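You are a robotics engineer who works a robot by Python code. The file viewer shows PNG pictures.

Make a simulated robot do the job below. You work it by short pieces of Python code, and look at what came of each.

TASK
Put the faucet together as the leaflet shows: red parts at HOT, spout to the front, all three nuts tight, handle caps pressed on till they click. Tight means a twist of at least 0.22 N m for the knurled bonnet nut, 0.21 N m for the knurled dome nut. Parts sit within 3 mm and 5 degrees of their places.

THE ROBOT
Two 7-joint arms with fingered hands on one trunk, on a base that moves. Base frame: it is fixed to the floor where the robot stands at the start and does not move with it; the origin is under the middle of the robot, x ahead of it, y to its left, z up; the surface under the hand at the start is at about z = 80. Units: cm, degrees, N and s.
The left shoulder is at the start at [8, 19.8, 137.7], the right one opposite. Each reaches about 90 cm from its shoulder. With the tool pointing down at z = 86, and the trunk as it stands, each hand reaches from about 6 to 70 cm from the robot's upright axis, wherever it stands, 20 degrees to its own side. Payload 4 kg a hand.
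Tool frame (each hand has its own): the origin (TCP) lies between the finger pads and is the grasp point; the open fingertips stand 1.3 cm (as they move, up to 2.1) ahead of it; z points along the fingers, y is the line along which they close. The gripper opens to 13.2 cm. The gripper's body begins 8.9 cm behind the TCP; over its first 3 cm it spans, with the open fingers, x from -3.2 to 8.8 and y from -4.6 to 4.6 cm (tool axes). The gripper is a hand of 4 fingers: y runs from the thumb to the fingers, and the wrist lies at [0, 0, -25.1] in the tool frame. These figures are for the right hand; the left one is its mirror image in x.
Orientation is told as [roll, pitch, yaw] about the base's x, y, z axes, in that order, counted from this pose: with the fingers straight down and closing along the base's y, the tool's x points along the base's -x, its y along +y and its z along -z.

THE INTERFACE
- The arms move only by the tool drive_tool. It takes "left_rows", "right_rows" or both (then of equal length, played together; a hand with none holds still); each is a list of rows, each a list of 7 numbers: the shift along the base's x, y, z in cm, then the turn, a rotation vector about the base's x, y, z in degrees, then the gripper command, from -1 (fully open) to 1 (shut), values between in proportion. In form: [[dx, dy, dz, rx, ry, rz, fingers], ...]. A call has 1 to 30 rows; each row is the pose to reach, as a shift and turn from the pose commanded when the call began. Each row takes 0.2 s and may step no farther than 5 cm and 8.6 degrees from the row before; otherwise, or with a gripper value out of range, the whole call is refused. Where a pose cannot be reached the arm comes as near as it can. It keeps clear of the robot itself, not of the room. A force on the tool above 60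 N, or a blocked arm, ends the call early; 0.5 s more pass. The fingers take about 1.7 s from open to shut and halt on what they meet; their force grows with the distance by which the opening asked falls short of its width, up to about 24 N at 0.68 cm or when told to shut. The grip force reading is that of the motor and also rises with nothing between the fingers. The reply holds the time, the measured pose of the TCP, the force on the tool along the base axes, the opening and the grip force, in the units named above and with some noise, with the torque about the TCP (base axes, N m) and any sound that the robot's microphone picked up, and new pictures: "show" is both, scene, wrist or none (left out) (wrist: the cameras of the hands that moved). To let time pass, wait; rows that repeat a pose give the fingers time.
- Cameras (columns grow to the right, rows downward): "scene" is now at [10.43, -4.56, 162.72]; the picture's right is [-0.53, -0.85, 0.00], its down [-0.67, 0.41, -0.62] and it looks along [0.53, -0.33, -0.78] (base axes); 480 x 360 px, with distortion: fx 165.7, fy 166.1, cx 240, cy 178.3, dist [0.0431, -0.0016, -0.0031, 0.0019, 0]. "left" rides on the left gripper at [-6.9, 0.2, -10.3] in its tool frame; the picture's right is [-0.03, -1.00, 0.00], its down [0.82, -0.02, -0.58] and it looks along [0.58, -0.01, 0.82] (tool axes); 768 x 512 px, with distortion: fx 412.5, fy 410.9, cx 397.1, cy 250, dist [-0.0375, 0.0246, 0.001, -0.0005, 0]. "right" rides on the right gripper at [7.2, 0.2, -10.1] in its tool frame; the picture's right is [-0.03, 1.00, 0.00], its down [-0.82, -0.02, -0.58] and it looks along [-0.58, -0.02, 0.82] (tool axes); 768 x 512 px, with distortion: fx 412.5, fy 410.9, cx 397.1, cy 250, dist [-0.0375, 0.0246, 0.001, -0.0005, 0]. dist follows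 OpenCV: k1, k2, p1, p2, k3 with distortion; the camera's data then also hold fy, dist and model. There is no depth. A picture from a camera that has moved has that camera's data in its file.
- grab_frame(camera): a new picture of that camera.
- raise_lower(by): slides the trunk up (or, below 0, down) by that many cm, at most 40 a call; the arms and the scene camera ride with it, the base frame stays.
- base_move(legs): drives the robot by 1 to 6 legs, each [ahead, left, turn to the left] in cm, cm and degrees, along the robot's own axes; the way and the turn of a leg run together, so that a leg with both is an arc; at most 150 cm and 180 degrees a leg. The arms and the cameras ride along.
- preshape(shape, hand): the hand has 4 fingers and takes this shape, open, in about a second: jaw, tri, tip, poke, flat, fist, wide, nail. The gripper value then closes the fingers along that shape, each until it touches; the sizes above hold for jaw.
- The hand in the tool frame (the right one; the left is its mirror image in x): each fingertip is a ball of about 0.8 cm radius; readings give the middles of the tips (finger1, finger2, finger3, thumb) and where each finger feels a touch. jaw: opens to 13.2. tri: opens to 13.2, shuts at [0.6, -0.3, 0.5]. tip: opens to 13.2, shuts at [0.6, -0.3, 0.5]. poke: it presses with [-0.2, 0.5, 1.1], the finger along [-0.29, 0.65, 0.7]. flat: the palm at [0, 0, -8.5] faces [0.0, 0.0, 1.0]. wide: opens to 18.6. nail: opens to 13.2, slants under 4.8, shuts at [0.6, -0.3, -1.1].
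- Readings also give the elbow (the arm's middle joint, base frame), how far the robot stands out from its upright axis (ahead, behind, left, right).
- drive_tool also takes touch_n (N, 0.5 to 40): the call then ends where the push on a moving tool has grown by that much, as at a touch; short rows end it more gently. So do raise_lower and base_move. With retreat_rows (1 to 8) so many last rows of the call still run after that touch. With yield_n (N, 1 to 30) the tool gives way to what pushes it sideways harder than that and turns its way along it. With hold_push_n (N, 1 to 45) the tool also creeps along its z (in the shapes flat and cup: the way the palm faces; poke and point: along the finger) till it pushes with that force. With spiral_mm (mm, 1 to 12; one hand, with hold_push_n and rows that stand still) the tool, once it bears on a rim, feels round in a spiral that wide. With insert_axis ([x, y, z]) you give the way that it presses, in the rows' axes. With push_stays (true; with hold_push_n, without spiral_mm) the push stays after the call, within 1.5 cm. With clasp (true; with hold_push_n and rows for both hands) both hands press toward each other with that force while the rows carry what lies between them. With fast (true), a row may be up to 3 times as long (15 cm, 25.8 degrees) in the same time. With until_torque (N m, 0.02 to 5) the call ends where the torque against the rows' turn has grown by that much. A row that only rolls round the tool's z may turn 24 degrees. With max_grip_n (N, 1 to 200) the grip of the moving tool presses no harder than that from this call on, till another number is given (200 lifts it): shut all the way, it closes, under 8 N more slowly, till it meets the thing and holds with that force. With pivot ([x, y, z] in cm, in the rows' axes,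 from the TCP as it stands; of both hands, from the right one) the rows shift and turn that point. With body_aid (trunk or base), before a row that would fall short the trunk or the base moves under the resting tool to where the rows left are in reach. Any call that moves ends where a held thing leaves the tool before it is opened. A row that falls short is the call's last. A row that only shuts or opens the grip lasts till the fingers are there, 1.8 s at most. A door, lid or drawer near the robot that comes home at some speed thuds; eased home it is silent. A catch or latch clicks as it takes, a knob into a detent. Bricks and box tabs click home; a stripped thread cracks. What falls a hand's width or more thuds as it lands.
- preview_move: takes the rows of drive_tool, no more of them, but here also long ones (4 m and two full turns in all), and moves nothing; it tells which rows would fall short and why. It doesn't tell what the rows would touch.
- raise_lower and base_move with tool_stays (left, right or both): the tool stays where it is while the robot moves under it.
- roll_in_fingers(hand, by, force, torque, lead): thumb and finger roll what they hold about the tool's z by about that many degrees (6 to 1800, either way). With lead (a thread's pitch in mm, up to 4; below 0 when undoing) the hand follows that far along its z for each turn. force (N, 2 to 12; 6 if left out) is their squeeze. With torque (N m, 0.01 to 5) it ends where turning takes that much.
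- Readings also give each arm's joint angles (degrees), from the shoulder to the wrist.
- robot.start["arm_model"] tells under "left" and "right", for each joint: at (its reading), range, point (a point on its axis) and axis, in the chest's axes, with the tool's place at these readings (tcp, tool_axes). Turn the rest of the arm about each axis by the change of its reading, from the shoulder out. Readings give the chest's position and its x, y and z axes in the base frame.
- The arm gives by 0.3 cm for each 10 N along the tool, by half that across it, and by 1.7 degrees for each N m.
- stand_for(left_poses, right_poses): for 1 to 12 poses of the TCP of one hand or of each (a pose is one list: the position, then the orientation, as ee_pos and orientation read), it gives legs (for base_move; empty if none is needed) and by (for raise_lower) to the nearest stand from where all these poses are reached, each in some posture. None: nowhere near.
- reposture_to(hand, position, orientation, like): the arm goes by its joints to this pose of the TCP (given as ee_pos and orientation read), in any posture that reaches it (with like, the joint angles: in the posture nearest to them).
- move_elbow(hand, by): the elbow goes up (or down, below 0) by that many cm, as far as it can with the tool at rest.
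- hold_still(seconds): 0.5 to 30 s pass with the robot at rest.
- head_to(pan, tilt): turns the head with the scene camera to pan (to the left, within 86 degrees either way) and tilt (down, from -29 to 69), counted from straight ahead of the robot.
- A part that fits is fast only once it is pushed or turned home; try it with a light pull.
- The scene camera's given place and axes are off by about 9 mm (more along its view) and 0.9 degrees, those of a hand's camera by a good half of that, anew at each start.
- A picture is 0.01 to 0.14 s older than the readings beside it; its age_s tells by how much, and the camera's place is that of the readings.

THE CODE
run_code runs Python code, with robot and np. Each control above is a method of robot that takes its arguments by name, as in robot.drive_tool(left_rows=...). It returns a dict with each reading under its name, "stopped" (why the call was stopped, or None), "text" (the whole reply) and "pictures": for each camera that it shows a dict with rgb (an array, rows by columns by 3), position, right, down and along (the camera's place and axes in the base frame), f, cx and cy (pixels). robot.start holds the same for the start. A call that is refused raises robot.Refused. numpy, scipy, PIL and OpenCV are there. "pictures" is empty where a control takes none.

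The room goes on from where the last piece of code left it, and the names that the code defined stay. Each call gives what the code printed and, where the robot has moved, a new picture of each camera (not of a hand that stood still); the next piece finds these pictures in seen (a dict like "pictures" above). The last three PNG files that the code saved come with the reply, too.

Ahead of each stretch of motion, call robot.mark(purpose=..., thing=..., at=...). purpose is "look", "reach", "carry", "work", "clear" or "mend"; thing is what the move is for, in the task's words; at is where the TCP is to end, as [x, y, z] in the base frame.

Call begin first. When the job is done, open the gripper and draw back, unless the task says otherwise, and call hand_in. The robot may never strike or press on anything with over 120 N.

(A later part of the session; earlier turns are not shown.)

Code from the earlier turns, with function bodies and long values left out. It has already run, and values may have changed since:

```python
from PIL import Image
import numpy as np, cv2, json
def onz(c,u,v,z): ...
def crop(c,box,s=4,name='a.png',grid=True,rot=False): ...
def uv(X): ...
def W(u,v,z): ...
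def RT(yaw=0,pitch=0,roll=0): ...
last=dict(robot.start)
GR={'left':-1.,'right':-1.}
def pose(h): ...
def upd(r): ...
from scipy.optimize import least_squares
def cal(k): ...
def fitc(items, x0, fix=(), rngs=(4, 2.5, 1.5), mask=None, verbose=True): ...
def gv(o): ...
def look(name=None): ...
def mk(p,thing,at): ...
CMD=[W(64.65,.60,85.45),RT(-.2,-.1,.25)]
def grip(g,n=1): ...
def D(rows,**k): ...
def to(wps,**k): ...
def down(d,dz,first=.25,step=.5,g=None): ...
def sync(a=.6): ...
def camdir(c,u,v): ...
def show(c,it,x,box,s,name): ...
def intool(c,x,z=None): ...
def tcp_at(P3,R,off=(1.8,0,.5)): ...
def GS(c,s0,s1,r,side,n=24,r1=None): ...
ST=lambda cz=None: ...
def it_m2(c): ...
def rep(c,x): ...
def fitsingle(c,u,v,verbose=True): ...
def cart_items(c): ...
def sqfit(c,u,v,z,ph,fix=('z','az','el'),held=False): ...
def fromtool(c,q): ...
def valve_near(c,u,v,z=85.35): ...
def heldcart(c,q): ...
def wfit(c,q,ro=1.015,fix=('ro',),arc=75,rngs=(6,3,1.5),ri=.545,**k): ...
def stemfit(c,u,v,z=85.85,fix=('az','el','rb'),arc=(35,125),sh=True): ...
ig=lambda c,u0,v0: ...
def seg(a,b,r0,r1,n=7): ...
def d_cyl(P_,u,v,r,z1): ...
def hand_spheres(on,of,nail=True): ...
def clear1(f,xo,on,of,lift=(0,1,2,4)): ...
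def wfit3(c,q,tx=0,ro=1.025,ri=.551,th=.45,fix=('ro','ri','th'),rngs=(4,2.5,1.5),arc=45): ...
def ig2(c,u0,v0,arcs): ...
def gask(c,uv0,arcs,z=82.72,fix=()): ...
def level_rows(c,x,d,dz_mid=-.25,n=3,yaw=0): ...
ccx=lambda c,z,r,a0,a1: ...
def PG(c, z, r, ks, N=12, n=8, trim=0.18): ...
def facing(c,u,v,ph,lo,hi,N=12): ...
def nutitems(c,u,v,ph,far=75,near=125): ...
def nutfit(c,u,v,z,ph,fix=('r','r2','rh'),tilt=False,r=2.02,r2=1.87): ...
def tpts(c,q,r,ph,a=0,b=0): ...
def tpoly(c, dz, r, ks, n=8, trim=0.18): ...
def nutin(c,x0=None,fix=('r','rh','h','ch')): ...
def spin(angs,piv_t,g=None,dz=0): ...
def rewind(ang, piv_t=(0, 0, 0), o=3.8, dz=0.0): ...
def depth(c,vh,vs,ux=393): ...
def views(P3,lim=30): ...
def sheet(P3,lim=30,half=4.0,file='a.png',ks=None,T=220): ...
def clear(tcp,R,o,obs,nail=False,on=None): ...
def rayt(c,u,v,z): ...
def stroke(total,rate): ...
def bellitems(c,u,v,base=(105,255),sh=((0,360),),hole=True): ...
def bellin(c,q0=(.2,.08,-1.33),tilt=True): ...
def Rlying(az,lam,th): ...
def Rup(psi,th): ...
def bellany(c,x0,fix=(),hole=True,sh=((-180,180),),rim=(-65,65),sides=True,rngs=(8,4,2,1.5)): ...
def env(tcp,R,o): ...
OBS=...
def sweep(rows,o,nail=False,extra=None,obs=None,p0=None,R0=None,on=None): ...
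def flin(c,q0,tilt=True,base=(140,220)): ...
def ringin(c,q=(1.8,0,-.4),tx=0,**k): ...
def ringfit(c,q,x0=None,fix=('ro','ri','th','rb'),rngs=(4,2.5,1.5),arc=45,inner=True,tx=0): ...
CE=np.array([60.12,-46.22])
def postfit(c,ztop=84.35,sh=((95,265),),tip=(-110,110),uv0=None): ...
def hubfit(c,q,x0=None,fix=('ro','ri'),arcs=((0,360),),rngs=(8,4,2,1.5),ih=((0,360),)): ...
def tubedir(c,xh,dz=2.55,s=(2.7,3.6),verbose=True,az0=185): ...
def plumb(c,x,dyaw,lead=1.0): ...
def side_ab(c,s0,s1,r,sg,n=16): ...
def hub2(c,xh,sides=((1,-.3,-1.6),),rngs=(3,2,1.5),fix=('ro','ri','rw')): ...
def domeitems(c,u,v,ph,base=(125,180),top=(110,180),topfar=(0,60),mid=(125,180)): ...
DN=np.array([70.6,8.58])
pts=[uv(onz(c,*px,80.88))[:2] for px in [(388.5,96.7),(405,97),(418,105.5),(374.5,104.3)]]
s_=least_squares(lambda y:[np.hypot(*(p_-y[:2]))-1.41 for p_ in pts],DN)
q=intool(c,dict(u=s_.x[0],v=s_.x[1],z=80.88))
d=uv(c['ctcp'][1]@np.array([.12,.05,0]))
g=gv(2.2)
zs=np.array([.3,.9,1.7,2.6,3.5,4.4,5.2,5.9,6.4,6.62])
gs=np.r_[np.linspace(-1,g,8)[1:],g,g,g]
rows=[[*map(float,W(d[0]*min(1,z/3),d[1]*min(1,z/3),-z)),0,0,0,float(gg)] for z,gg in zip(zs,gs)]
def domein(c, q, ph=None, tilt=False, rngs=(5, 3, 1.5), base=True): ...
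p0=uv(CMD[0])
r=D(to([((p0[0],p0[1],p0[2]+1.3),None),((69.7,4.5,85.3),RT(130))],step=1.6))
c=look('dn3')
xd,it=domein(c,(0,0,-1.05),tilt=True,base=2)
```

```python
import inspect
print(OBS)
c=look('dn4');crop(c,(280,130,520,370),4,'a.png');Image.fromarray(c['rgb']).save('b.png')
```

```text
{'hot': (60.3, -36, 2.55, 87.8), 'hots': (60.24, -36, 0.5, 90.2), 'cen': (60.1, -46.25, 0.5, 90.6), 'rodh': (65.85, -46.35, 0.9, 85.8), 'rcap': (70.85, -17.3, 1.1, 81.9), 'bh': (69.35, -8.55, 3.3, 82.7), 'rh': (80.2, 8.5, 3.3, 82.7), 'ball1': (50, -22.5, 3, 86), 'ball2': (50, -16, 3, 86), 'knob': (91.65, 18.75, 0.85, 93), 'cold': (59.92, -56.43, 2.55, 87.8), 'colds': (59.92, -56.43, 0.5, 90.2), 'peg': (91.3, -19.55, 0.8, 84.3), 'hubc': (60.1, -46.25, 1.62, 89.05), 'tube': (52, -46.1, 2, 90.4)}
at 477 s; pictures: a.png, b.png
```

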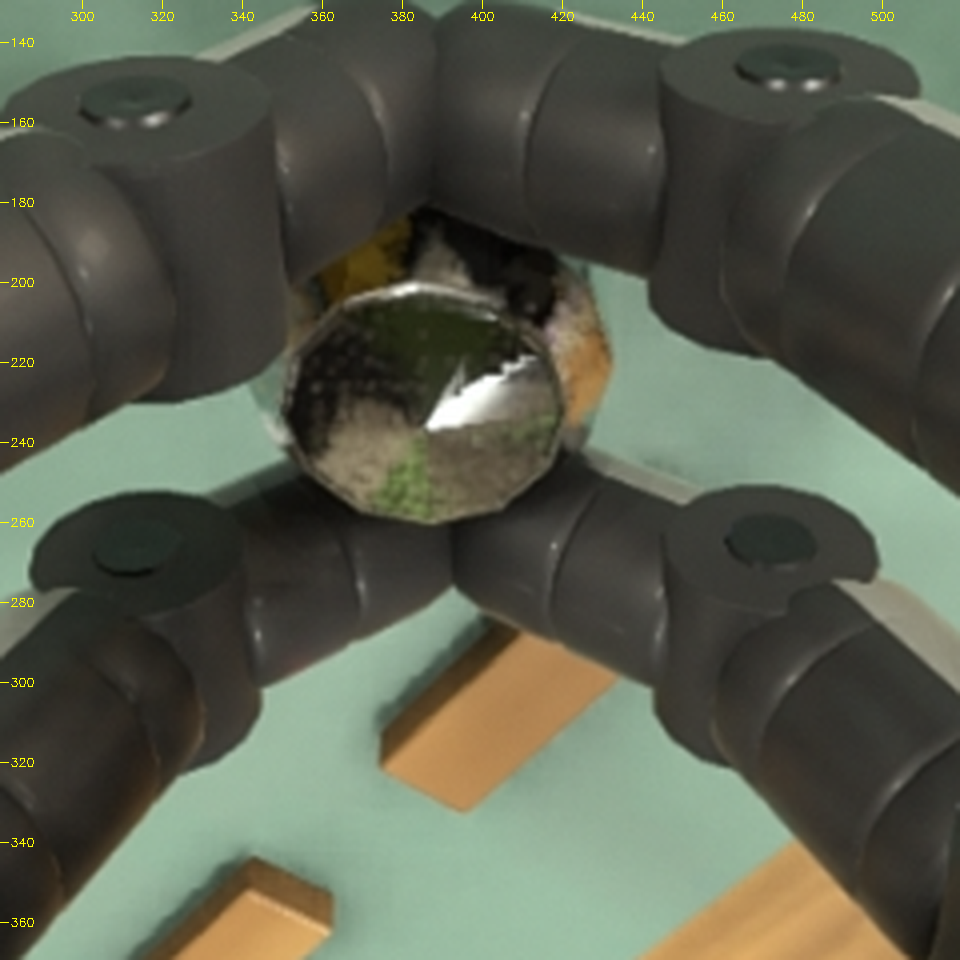

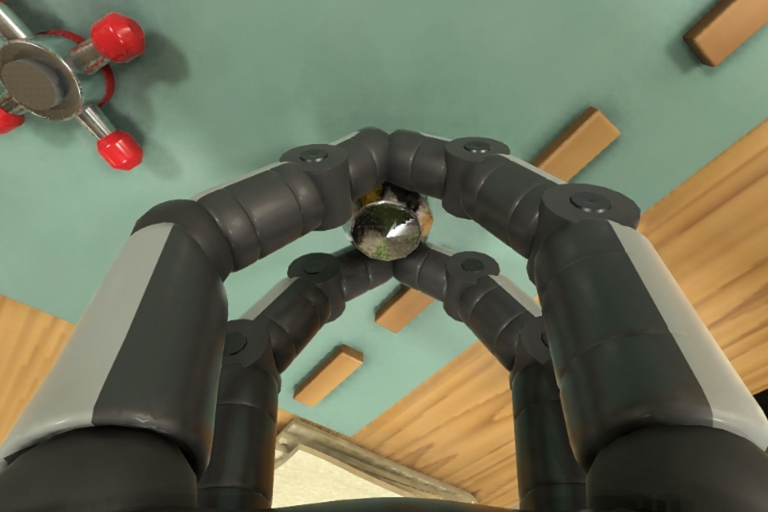

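```python
print(last['text'])
print(rayt(c,386,236.5,-1.0), rayt(c,386,236.5,-.8), rayt(c,386,236.5,-1.2))
q=rayt(c,386,236.5,-1.0)
x,it=domein(c,q,tilt=False,base=False,rngs=(4,2,1.5))
show(c,it,x,(330,170,450,280),8,'a.png')
c2=cal('dn2');crop(c2,(330,170,450,280),8,'b.png')
```

```text
t: 476.5
left_ee_pos: [56.61, 48.03, 92.72]
left_orientation: [0.2, 0.1, 55.0]
left_wrist_force: [-0.1, 0.5, -0.4]
left_torque: [0.01, -0.01, 0.0]
left_opening: 13.2
left_finger_force: 0.1
left_shape: jaw
left_fingertips: [[-1.84, 7.43, 0.47], [1.75, 7.39, 0.51], [1.81, -7.44, 0.51], [-1.77, -7.35, 0.53]]
left_joint angles: [15.8, 11.4, 39.3, 67.1, 106.4, 163.1, -142.6]
left_elbow: [32.85, 31.97, 106.49]
right_ee_pos: [67.0, -19.49, 85.25]
right_orientation: [-0.1, -0.3, 109.9]
right_wrist_force: [0.9, -0.3, -1.3]
right_torque: [-0.02, 0.02, 0.01]
right_opening: 0.26
right_finger_force: 8.4
right_shape: jaw
right_fingertips: [[1.78, 0.34, 0.33], [-1.77, 0.6, 0.4], [-1.83, -0.73, 0.34], [1.92, -0.59, 0.27]]
right_touch: [[1.32, 0.25, 0.3], -, [-1.5, -0.37, 0.35], [1.25, -0.49, 0.31]]
right_joint angles: [23.9, -21.4, 59.9, 69.0, 128.5, 137.1, -77.2]
right_elbow: [36.68, -16.59, 104.43]
right joints allow a turn about the tool's z of: [270.0, -100.0]
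trunk travel left (down, up): [-71.5, 12.5]
robot x, y, heading: [15.74, 0.48, 18.3]
stands out: [61.8, 27.5, 41.0, 44.3]
chest position: [16.3, 0.34, 131.2]
chest axes: [[0.95, 0.3122, -0.0022], [-0.3122, 0.95, 0.0001], [0.0021, 0.0006, 1.0]]
head pan, tilt: [-31.7, 51.5]
[ 0.01 -0.24 -1.  ] [-0.12 -0.25 -0.8 ] [ 0.15 -0.24 -1.2 ]
{'u': 70.124, 'v': 4.569, 'z': 86.453, 'ph': 312.258} n 71 med 0.2
in tool [ 0.11 -0.24 -1.23] phase 5.8
at 477 s; pictures: a.png, b.png
```

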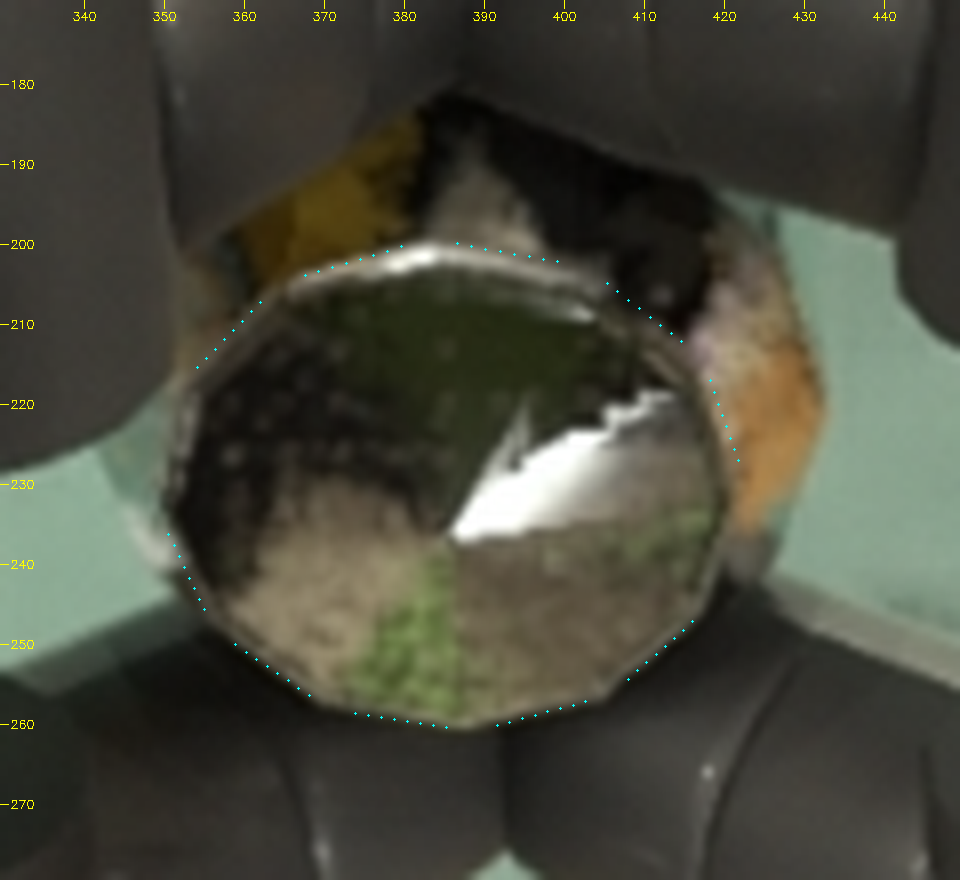

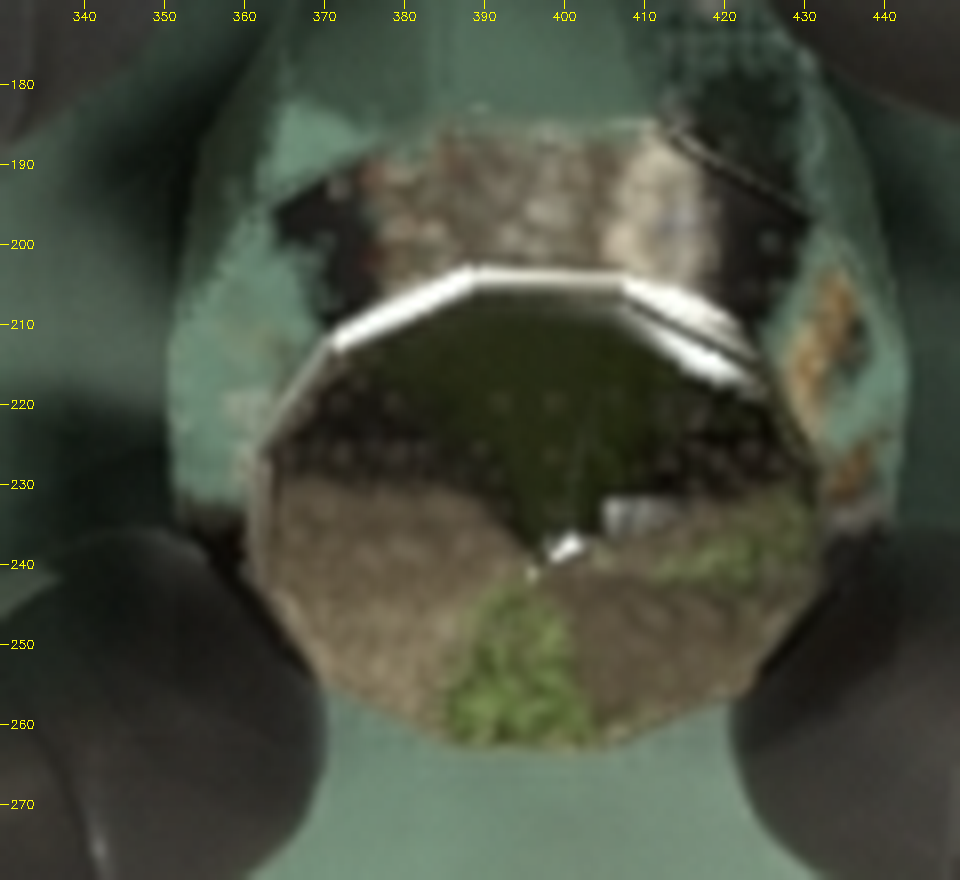

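```python
p,R=pose('right');print(uv(p),uv(CMD[0]))
mk('mend','dome nut',p-[0,0,3.1])
r=D(down((0,0),3.1,first=.3,step=.5),touch_n=2.0)
print(r['right_fingertips'],r['right_touch'] if 'right_touch' in r else None)
c=look('dn5');crop(c,(280,130,520,370),4,'a.png')
```

```text
[69.64  4.36 85.25] [69.7  4.5 85.3]
t=478.7 right uvz=[69.67  4.48 82.44] o=[ -0.1  -0.3 129.7] F=[-0.7   0.17  0.1 ] T=[0.04, 0.04, 0.01] open=0.32 gf=8.2 stop=stopped in row 7 (right hand): the force on the tool changed by as much as was asked; the commanded pose now lies on the row's line, as far along as the tool got
   read-cmd [0. 0. 0.] [0. 0. 0.] J [23.7, -19.6, 54.3, 69.3, 132.5, 131.1, -73.0]
    right_touch: [[1.31, 0.22, 0.29], -, [-1.49, -0.41, 0.37], [1.23, -0.43, 0.32]]
    stopped in row 7 (right hand): the force on the tool changed by as much as was asked; the commanded pose now lies on the row's line, as far along as the tool got
[[1.78, 0.34, 0.33], [-1.81, 0.44, 0.32], [-1.86, -0.6, 0.46], [1.92, -0.59, 0.27]] [[1.31, 0.22, 0.29], None, [-1.49, -0.41, 0.37], [1.23, -0.43, 0.32]]
at 479 s; pictures: scene, right, a.png
```

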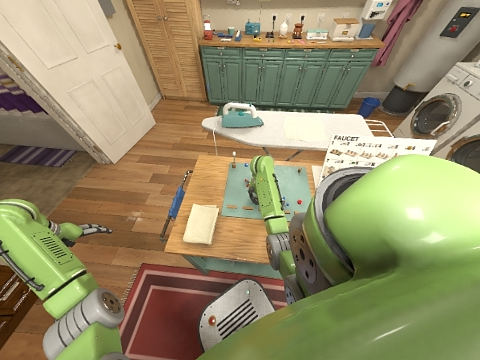

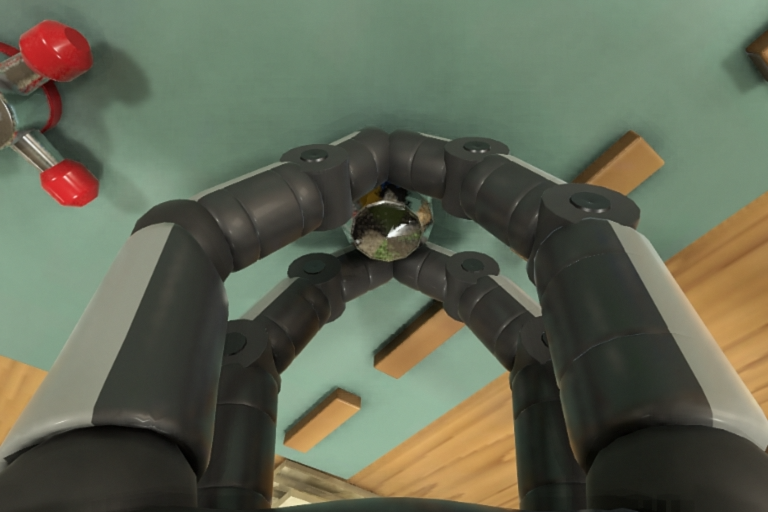

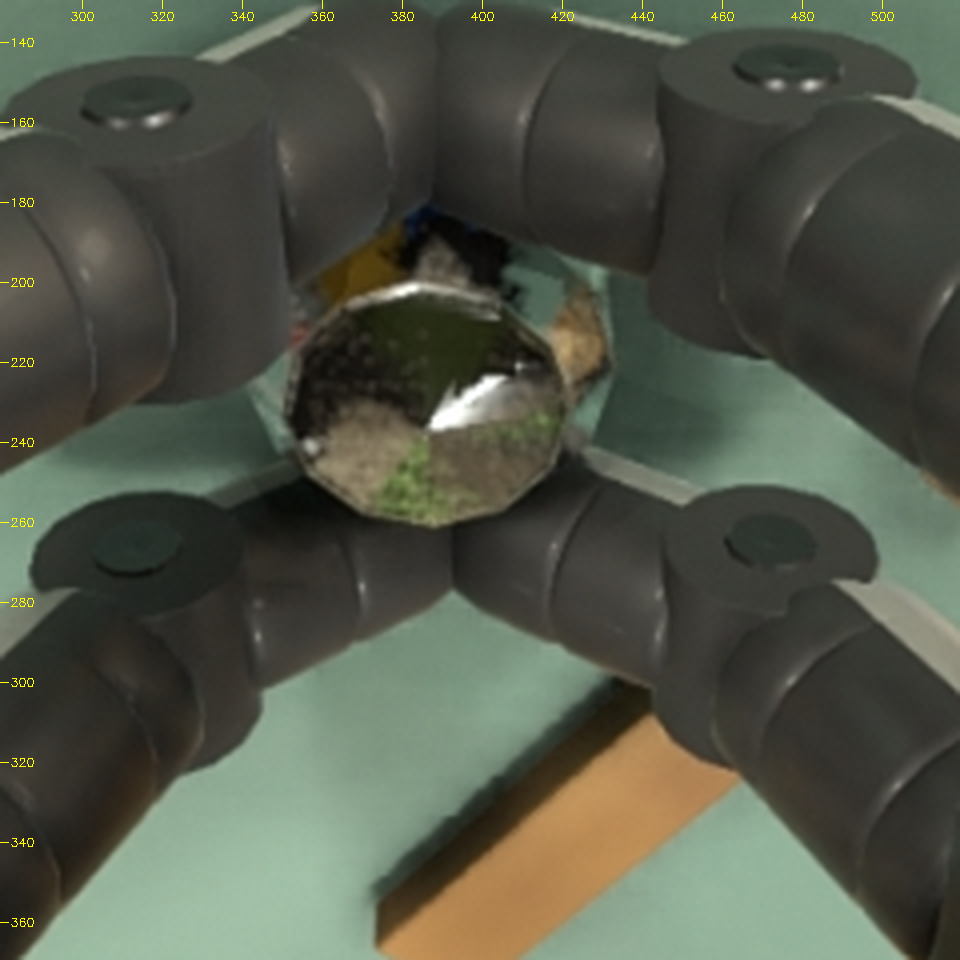

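```python
p,R=pose('right');N0=uv(p+R@np.array([0,-.2,0]));print(N0)
R1=RT(141);T1=tcp_at((N0[0],N0[1],81.92),R1);print(T1)
g=gv(4.2)
mk('mend','dome nut',W(*T1))
GR['right']=g
rows=grip(g,1)+to([(T1,R1,g)],n=4)
print(np.round(rows,2))
r=D(rows)
c=look('dn6');crop(c,(280,90,520,330),4,'a.png');print(r['right_fingertips'])
```

```text
[69.83  4.6  82.44]
[68.43  5.74 82.42]
[[ 0.    0.    0.    0.    0.    0.    0.36]
 [-0.14  0.31 -0.   -0.06 -0.01  2.17  0.36]
 [-0.43  0.93 -0.01 -0.18 -0.02  6.52  0.36]
 [-0.64  1.39 -0.02 -0.27 -0.03  9.78  0.36]
 [-0.74  1.61 -0.02 -0.31 -0.04 11.3   0.36]]
t=480.6 right uvz=[68.36  5.61 82.31] o=[  0.3   0.2 141.2] F=[ 0.39 -0.5  -0.6 ] T=[-0.06, 0.03, 0.0] open=4.3 gf=0.1 stop=None
   read-cmd [-0.07 -0.13 -0.11] [0.3 0.2 0.2] J [21.0, -22.5, 56.1, 70.1, 132.4, 130.4, -81.6]
[[1.79, 2.93, 0.53], [-1.71, 2.91, 0.41], [-1.83, -2.87, 0.45], [1.89, -2.99, 0.57]]
at 481 s; pictures: scene, right, a.png
```

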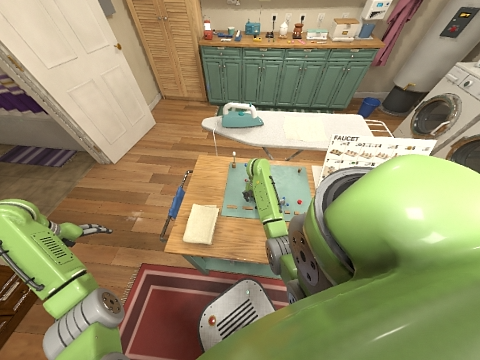

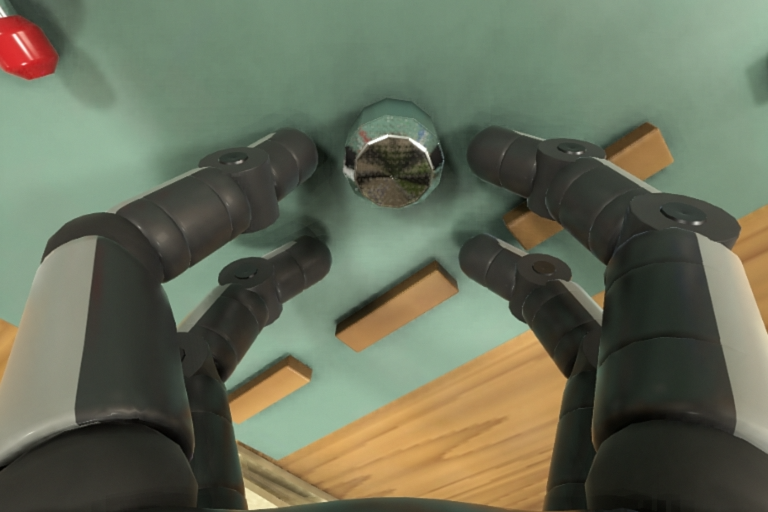

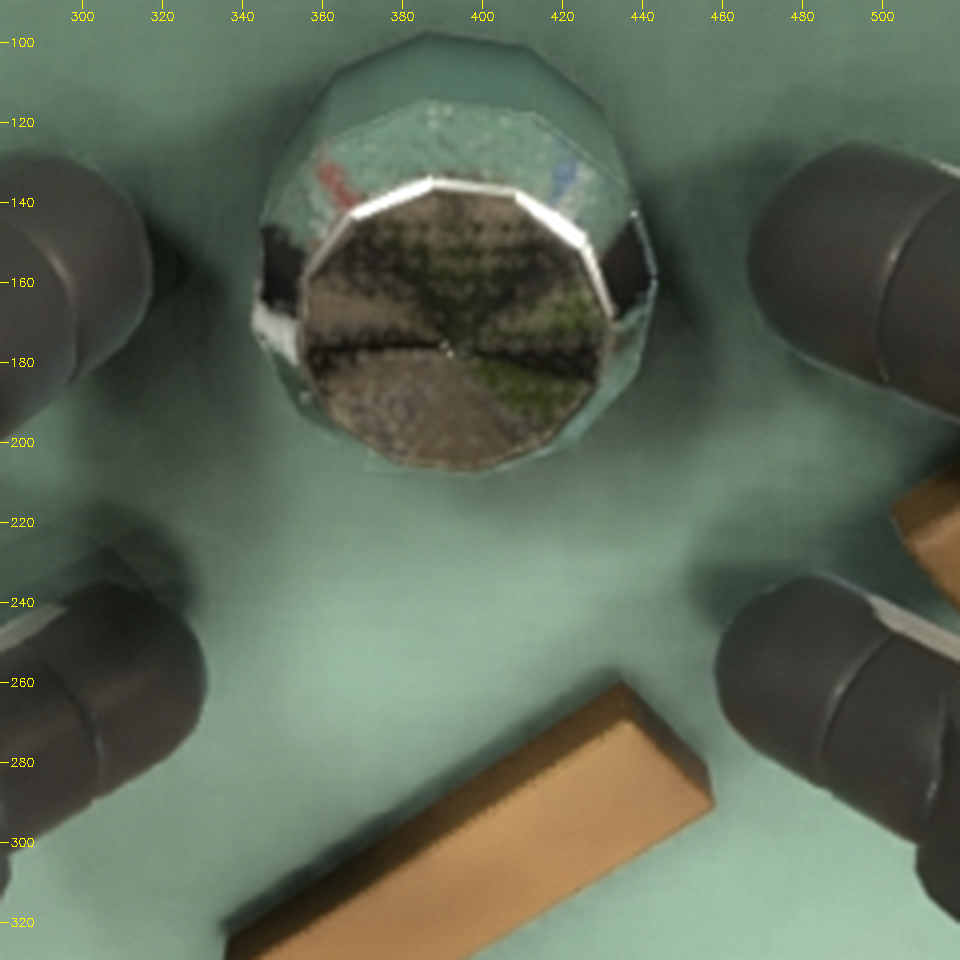

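```python
q=rayt(c,392,177,-1.04);print(q)
x,it=domein(c,q,ph=141+180+15-7,rngs=(4,2,1.5))
show(c,it,x,(330,90,450,215),8,'a.png')
print('toolx az',141.2+180,'rel phase',(x['ph']-321.2)%30)
```

```text
[ 1.86 -0.04 -1.04]
{'u': 69.729, 'v': 4.689, 'z': 83.469, 'ph': 327.408} n 85 med 0.3
in tool [ 1.82  0.01 -1.06] phase 7.5
toolx az 321.2 rel phase 6.208197430725761
at 481 s; pictures: a.png
```

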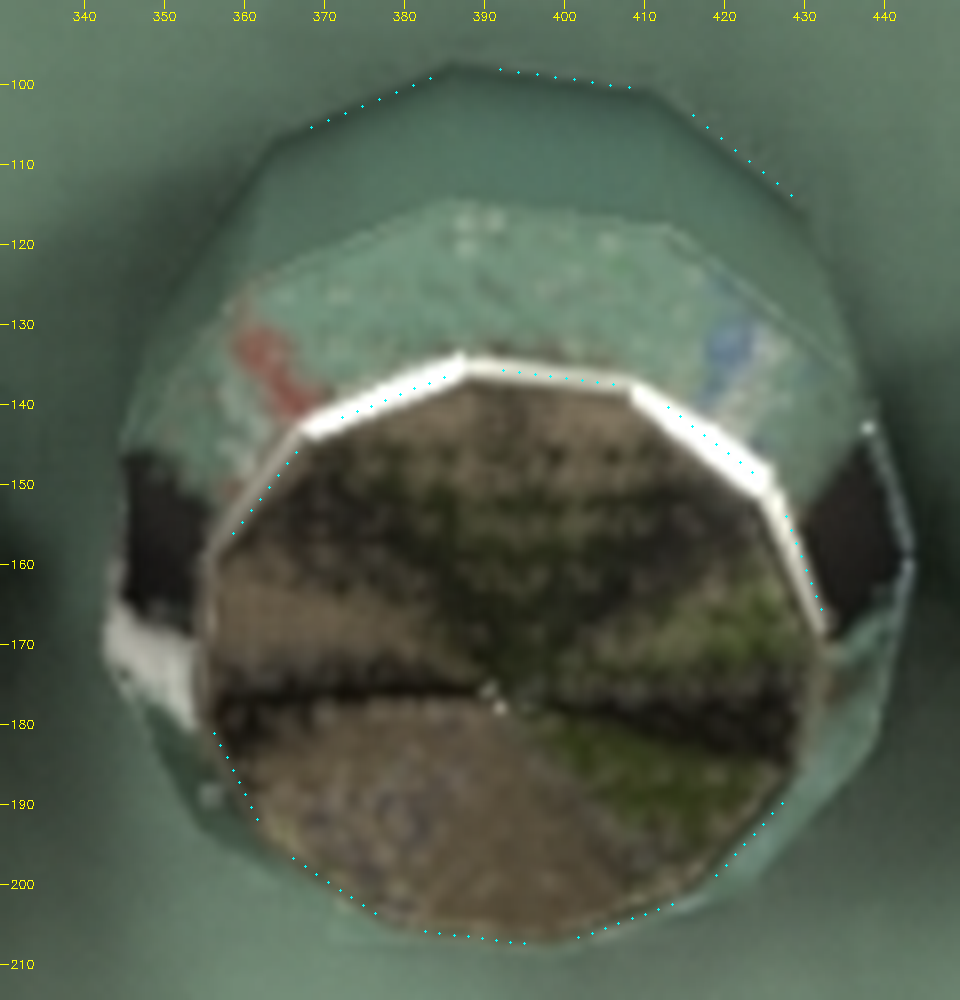

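```python
rows=spin([-4.4,-8.8],(1.82,0,0),g=gv(3.6))
rows+= [rows[-1][:6]+[1.]]*2
mk('reach','dome nut',CMD[0]+rows[-1][:3])
r=D(rows,max_grip_n=10);print(r['right_fingertips'])
c=look('dn7');crop(c,(280,90,520,330),4,'a.png')
x,it=domein(c,(1.82,0,-1.06),rngs=(4,2,1.5))
```

```text
t=482.7 right uvz=[68.6   5.85 82.34] o=[  0.3   0.4 132.5] F=[ 0.06 -1.04 -0.3 ] T=[0.01, 0.03, -0.04] open=1.61 gf=0.2 stop=None
   read-cmd [-0.02 -0.09 -0.08] [0.3 0.4 0.3] J [20.7, -21.0, 54.6, 70.5, 131.8, 131.2, -73.2]
    right_touch: [[1.78, 1.41, 0.55], -, -, [1.91, -1.26, 0.54]]
[[1.77, 2.13, 0.59], [-1.81, 1.15, 0.47], [-1.81, -0.71, 0.46], [1.91, -1.99, 0.46]]
{'u': 69.933, 'v': 4.617, 'z': 83.57, 'ph': 328.492} n 92 med 0.26
in tool [ 1.86  0.04 -1.21] phase 16.3
at 483 s; pictures: scene, right, a.png
```

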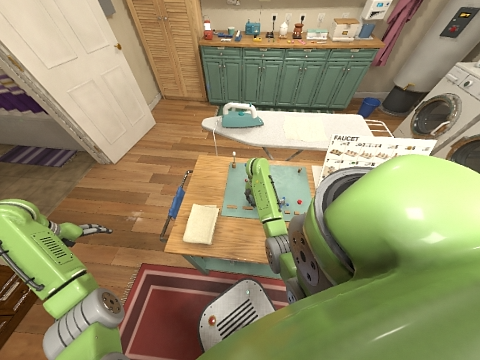

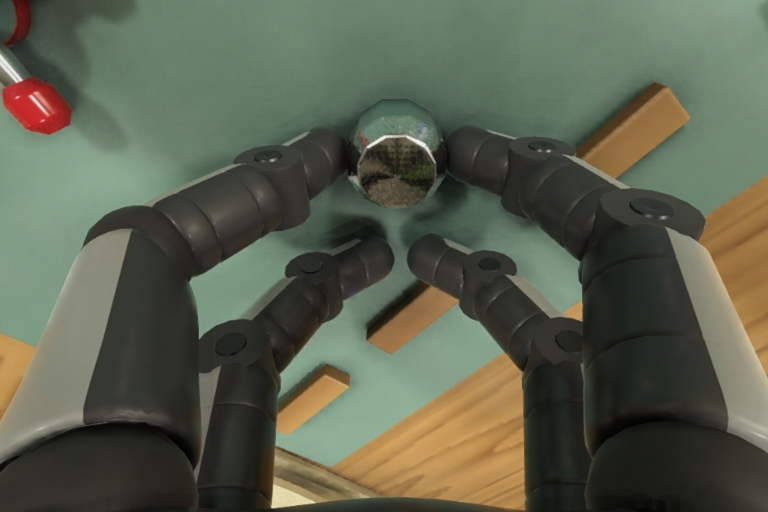

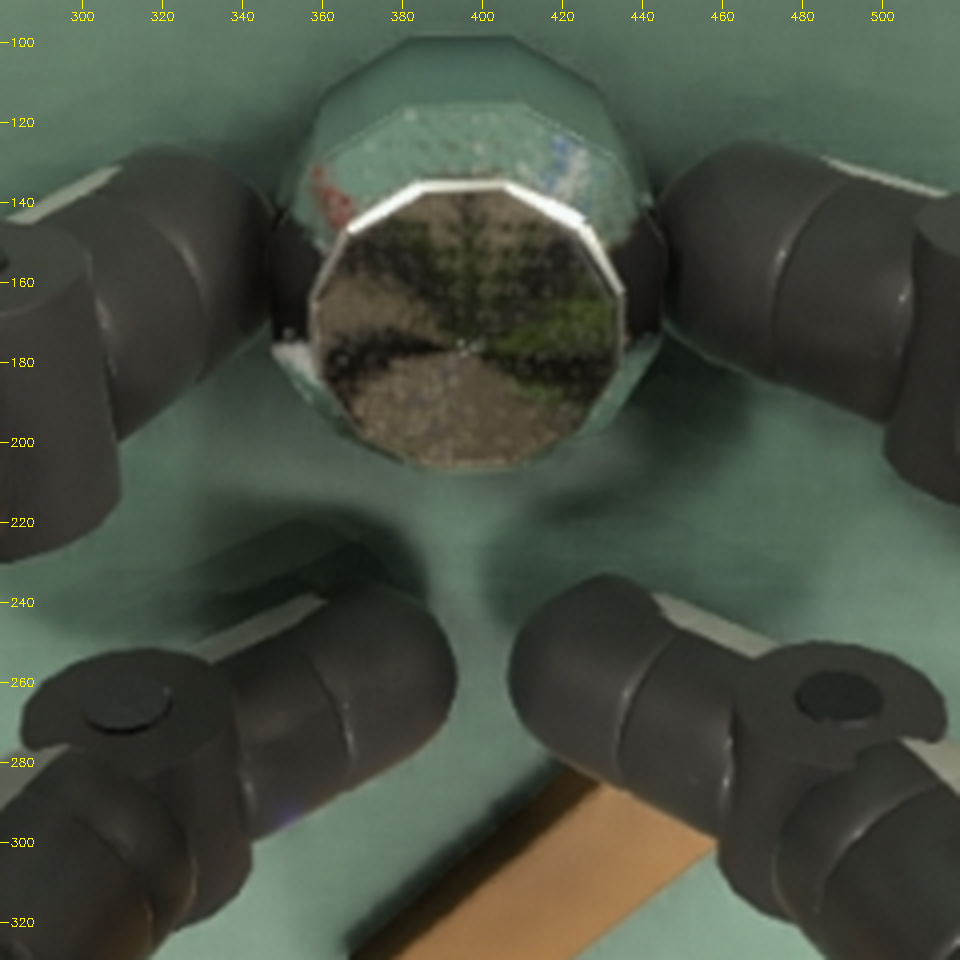

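```python
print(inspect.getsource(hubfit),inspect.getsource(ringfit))
mk('carry','dome nut',W(CE[0]-1.3,CE[1]+1.2,95.3))
rows=grip(1,2)+[[0,0,z,0,0,0,1.] for z in (.4,1.2,2.2,3.2)]
r=D(rows,max_grip_n=10);print(r['right_fingertips'])
c=look('dn8');crop(c,(280,90,520,330),4,'a.png')
x,it=domein(c,(1.82,0,-1.06),rngs=(4,2,1.5))
```

```text
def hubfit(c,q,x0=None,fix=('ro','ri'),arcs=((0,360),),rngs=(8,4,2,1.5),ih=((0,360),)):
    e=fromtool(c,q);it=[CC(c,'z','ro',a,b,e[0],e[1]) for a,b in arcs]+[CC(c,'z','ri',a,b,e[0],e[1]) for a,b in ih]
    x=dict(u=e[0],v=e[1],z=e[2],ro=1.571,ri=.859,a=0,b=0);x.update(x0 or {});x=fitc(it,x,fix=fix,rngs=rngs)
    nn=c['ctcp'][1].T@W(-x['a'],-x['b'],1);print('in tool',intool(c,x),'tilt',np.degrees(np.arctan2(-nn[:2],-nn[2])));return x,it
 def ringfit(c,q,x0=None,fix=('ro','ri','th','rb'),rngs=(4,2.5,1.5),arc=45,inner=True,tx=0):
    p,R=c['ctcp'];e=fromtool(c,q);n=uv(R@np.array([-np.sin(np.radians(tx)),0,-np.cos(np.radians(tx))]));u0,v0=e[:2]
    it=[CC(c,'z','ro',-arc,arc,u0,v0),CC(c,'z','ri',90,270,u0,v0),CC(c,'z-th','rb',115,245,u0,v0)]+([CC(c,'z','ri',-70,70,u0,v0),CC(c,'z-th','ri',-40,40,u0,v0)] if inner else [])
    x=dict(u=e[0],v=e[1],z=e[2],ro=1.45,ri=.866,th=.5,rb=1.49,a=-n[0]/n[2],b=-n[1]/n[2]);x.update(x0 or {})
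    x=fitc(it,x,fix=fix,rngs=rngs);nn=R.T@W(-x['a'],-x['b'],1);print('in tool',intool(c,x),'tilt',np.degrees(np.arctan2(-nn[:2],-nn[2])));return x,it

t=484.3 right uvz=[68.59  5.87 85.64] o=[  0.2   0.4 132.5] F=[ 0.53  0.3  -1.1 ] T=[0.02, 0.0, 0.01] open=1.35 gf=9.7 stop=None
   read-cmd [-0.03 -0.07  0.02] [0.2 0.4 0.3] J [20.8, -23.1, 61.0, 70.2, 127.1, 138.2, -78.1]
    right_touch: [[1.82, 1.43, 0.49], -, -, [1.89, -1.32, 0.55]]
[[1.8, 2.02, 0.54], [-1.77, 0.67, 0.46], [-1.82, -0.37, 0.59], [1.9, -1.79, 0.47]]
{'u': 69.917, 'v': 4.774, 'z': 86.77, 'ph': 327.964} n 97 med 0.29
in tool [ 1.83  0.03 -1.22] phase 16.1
at 484 s; pictures: scene, right, a.png
```

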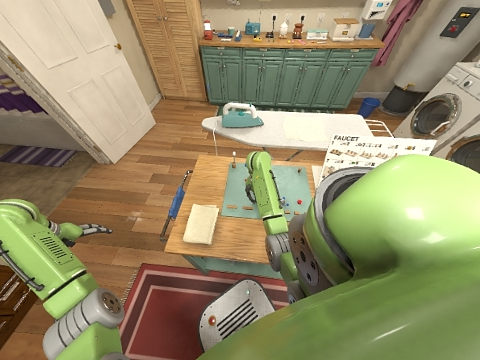

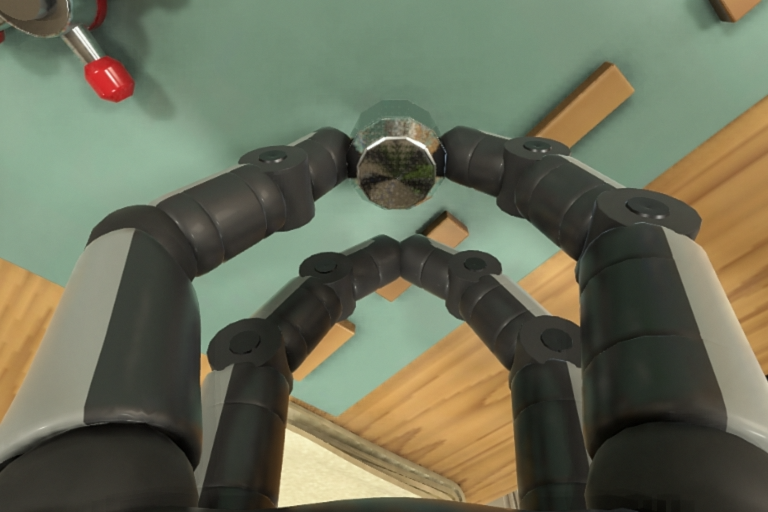

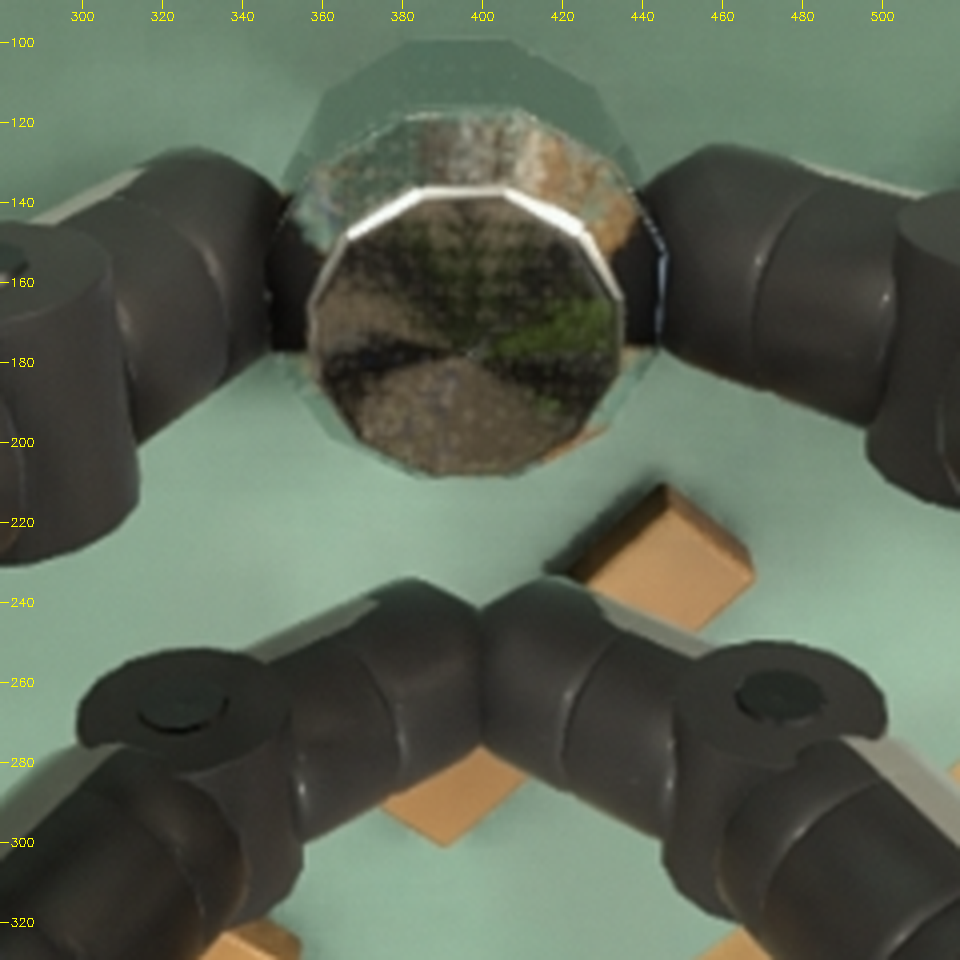

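```python
R1=RT(138);T1=tcp_at((CE[0],CE[1],94.7),R1,(1.81,.03,.5));print(T1)
rows=to([((66,-6,93),RT(134)),((60.5,-32,96.3),RT(137)),((T1[0],T1[1]+1,96.2),R1),(T1,R1)],step=3.6)
print(len(rows),robot.preview_move(right_rows=rows)['text'])
print(sweep(rows,0,on=2.4,extra=(np.array([[1.8,0,.2]]),[1.7])))
```

```text
[ 58.79 -44.99  95.2 ]
17 every row is in reach
right fingertips at the last pose, as now bent (base frame): [[39.2, -64.8, 94.7], [38.6, -61.0, 94.7], [39.6, -60.4, 94.6], [42.6, -63.0, 94.7]]
{}
at 484 s; pictures: scene
```

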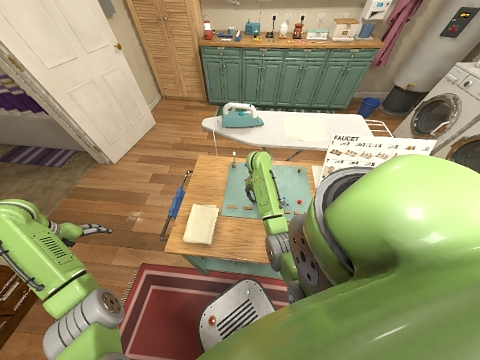

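```python
mk('carry','dome nut',W(*T1))
r=D(rows);print(r['right_fingertips'])
c=look('dn9');crop(c,(290,10,500,220),5,'a.png')
x,it=domein(c,(1.82,0,-1.16),rngs=(4,2,1.5))
```

```text
t=486.6 right uvz=[65.83 -7.4  93.22] o=[  0.2   0.4 134.3] F=[ 0.1  -0.28 -0.9 ] T=[0.01, 0.04, 0.01] open=1.35 gf=9.6 stop=None
   read-cmd [0. 0. 0.] [0. 0. 0.] J [42.1, -40.0, 83.0, 73.0, 112.9, 155.7, -115.2]
    right_touch: [[1.8, 1.41, 0.47], -, -, [1.81, -1.3, 0.6]]
    right hand out of reach, approached as far as the arm can: row 6 (row 6: the arm would meet the robot's body; short by 3.6 cm and 0.0 degrees)
[[1.8, 2.02, 0.54], [-1.77, 0.67, 0.46], [-1.82, -0.37, 0.59], [1.9, -1.79, 0.47]]
{'u': 67.192, 'v': -8.578, 'z': 94.368, 'ph': 330.158} n 87 med 0.23
in tool [ 1.87  0.04 -1.22] phase 16.7
at 487 s; pictures: scene, right, a.png
```

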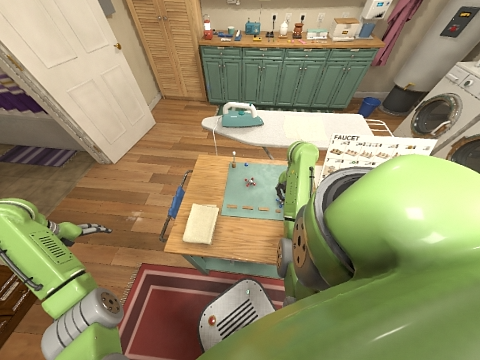

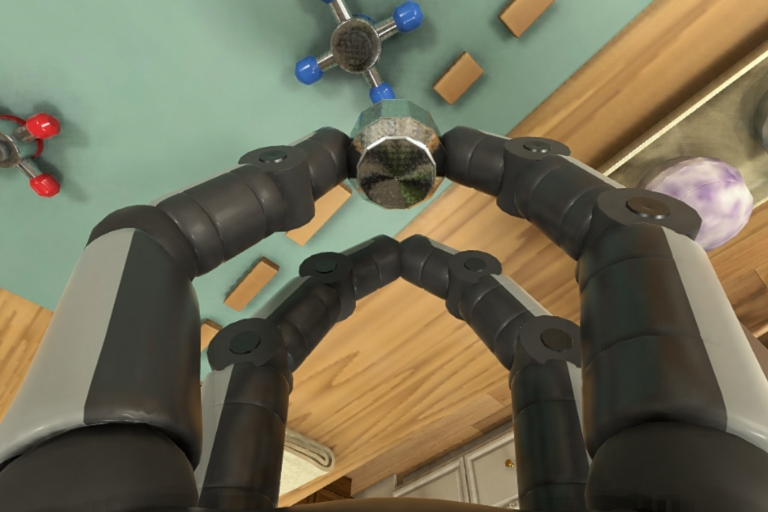

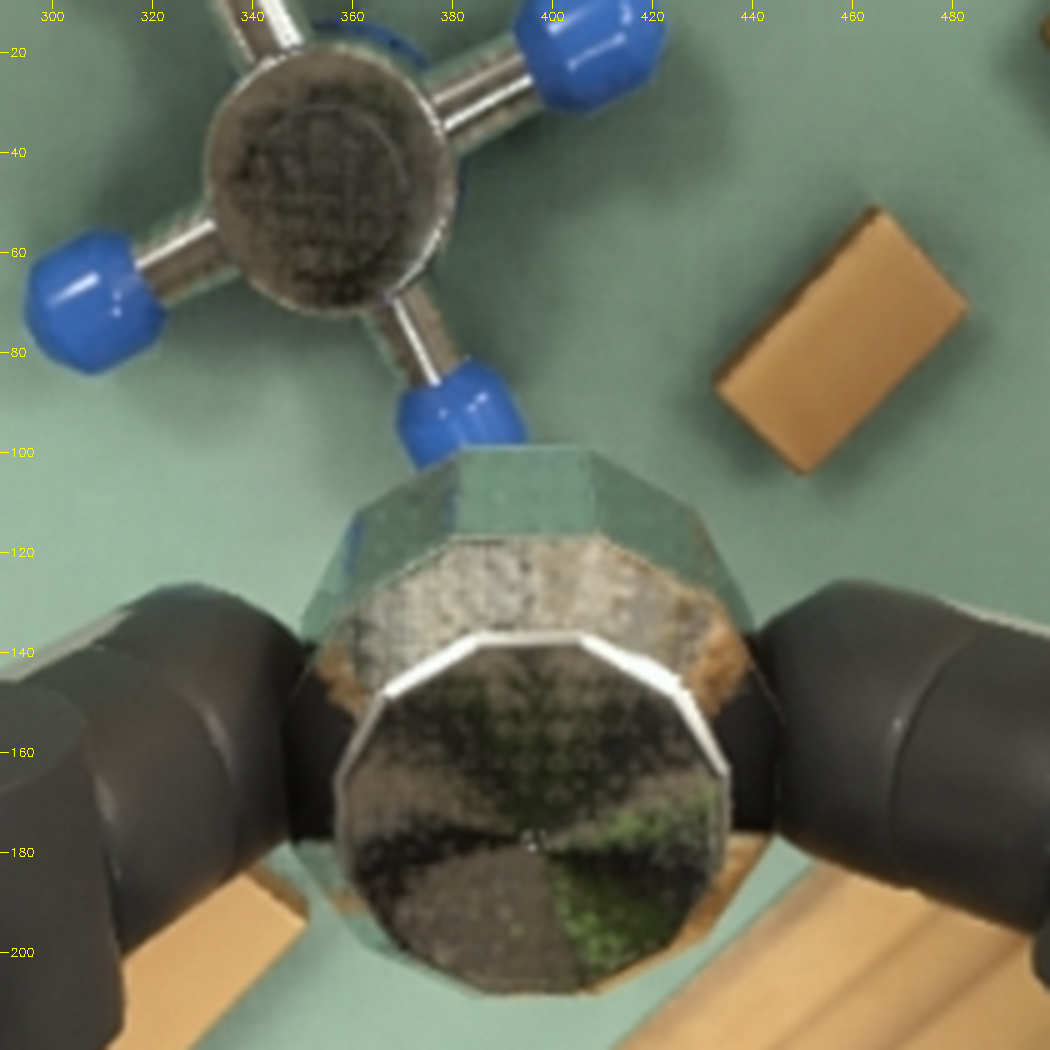

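```python
print(last['text'])
for nm,wps in dict(a=[((62,-32,95.5),RT(137)),((T1[0],T1[1]+1,95.5),R1),(T1,R1)],b=[((66,-25,93.5),RT(137)),((62,-40,95.2),R1),(T1,R1)]).items():
    rows=to(wps,step=3.6);print(nm,len(rows),robot.preview_move(right_rows=rows)['text'])
```

```text
t: 486.6
left_ee_pos: [56.6, 48.03, 92.74]
left_orientation: [0.2, 0.0, 55.0]
left_wrist_force: [0.0, -0.4, 0.1]
left_torque: [-0.02, -0.01, 0.02]
left_opening: 13.2
left_finger_force: 0.1
left_shape: jaw
left_fingertips: [[-1.84, 7.43, 0.47], [1.75, 7.39, 0.51], [1.81, -7.44, 0.51], [-1.77, -7.35, 0.53]]
left_joint angles: [15.8, 10.9, 41.2, 65.8, 106.2, 163.2, -142.7]
left_elbow: [32.85, 31.97, 106.49]
right_ee_pos: [59.43, -29.26, 93.22]
right_orientation: [0.2, 0.4, 114.5]
right_wrist_force: [0.0, -0.3, -0.9]
right_torque: [0.01, 0.04, 0.01]
right_opening: 1.35
right_finger_force: 9.6
right_shape: jaw
right_fingertips: [[1.8, 2.02, 0.54], [-1.77, 0.67, 0.46], [-1.82, -0.37, 0.59], [1.9, -1.79, 0.47]]
right_touch: [[1.8, 1.41, 0.47], -, -, [1.81, -1.3, 0.6]]
right_joint angles: [42.1, -40.0, 83.0, 73.0, 112.9, 155.7, -115.2]
right_elbow: [32.79, -17.1, 107.64]
right hand out of reach, approached as far as the arm can: row 6 (row 6: the arm would meet the robot's body; short by 3.6 cm and 0.0 degrees)
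right joints allow a turn about the tool's z of: [290.0, 0.0]
trunk travel left (down, up): [-71.8, 12.2]
robot x, y, heading: [15.74, 0.48, 18.3]
stands out: [61.8, 27.5, 41.0, 51.1]
chest position: [16.1, 0.37, 130.82]
chest axes: [[0.95, 0.3121, -0.0019], [-0.3121, 0.95, 0.0], [0.0018, 0.0006, 1.0]]
head pan, tilt: [-31.7, 51.5]
a 13 every row is in reach
right fingertips at the last pose, as now bent (base frame): [[39.1, -64.7, 94.6], [38.5, -60.9, 94.6], [39.5, -60.4, 94.6], [42.5, -63.0, 94.6]]
b 13 every row is in reach
right fingertips at the last pose, as now bent (base frame): [[39.1, -64.7, 94.6], [38.5, -60.9, 94.6], [39.5, -60.4, 94.6], [42.5, -63.0, 94.6]]
at 487 s; pictures: scene
```

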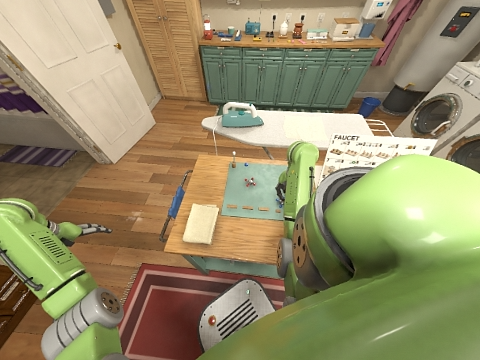

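```python
mk('carry','dome nut',W(*T1))
r=upd(robot.raise_lower(by=7,tool_stays='right'));sync(1)
print(r['text'])
rows=to([((61.5,-32,95.7),RT(137)),((T1[0],T1[1]+1,95.7),R1),(T1,R1)],step=3.6);print(len(rows),robot.preview_move(right_rows=rows)['text'])
```

```text
t: 489.1
left_ee_pos: [56.78, 48.04, 96.81]
left_orientation: [0.2, 0.1, 55.0]
left_wrist_force: [-1.2, -0.1, 0.8]
left_torque: [0.03, -0.01, -0.01]
left_opening: 13.2
left_finger_force: 0.1
left_shape: jaw
left_fingertips: [[-1.84, 7.43, 0.47], [1.75, 7.39, 0.51], [1.81, -7.44, 0.51], [-1.77, -7.35, 0.53]]
left_joint angles: [15.8, 9.3, 47.1, 61.7, 105.5, 164.0, -143.5]
left_elbow: [32.92, 31.94, 110.17]
right_ee_pos: [59.36, -29.35, 93.14]
right_orientation: [0.2, 0.4, 114.5]
right_wrist_force: [1.1, 0.1, -0.5]
right_torque: [0.02, 0.02, 0.0]
right_opening: 1.35
right_finger_force: 9.4
right_shape: jaw
right_fingertips: [[1.8, 2.02, 0.54], [-1.77, 0.67, 0.46], [-1.82, -0.37, 0.59], [1.9, -1.79, 0.47]]
right_touch: [[1.79, 1.43, 0.49], -, -, [1.99, -1.26, 0.48]]
right_joint angles: [42.2, -37.8, 75.6, 75.6, 118.6, 149.0, -109.5]
right_elbow: [32.35, -17.17, 108.81]
right hand out of reach, approached as far as the arm can: row 1
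trunk travel left (down, up): [-74.3, 9.7]
robot x, y, heading: [15.74, 0.48, 18.3]
stands out: [61.8, 27.5, 41.0, 51.1]
chest position: [16.26, 0.46, 133.91]
chest axes: [[0.95, 0.3122, -0.0019], [-0.3122, 0.95, 0.0001], [0.0018, 0.0005, 1.0]]
head pan, tilt: [-31.7, 51.5]
13 every row is in reach
right fingertips at the last pose, as now bent (base frame): [[39.2, -64.6, 94.6], [38.6, -60.8, 94.6], [39.6, -60.3, 94.6], [42.6, -62.9, 94.6]]
at 489 s; pictures: scene, left
```

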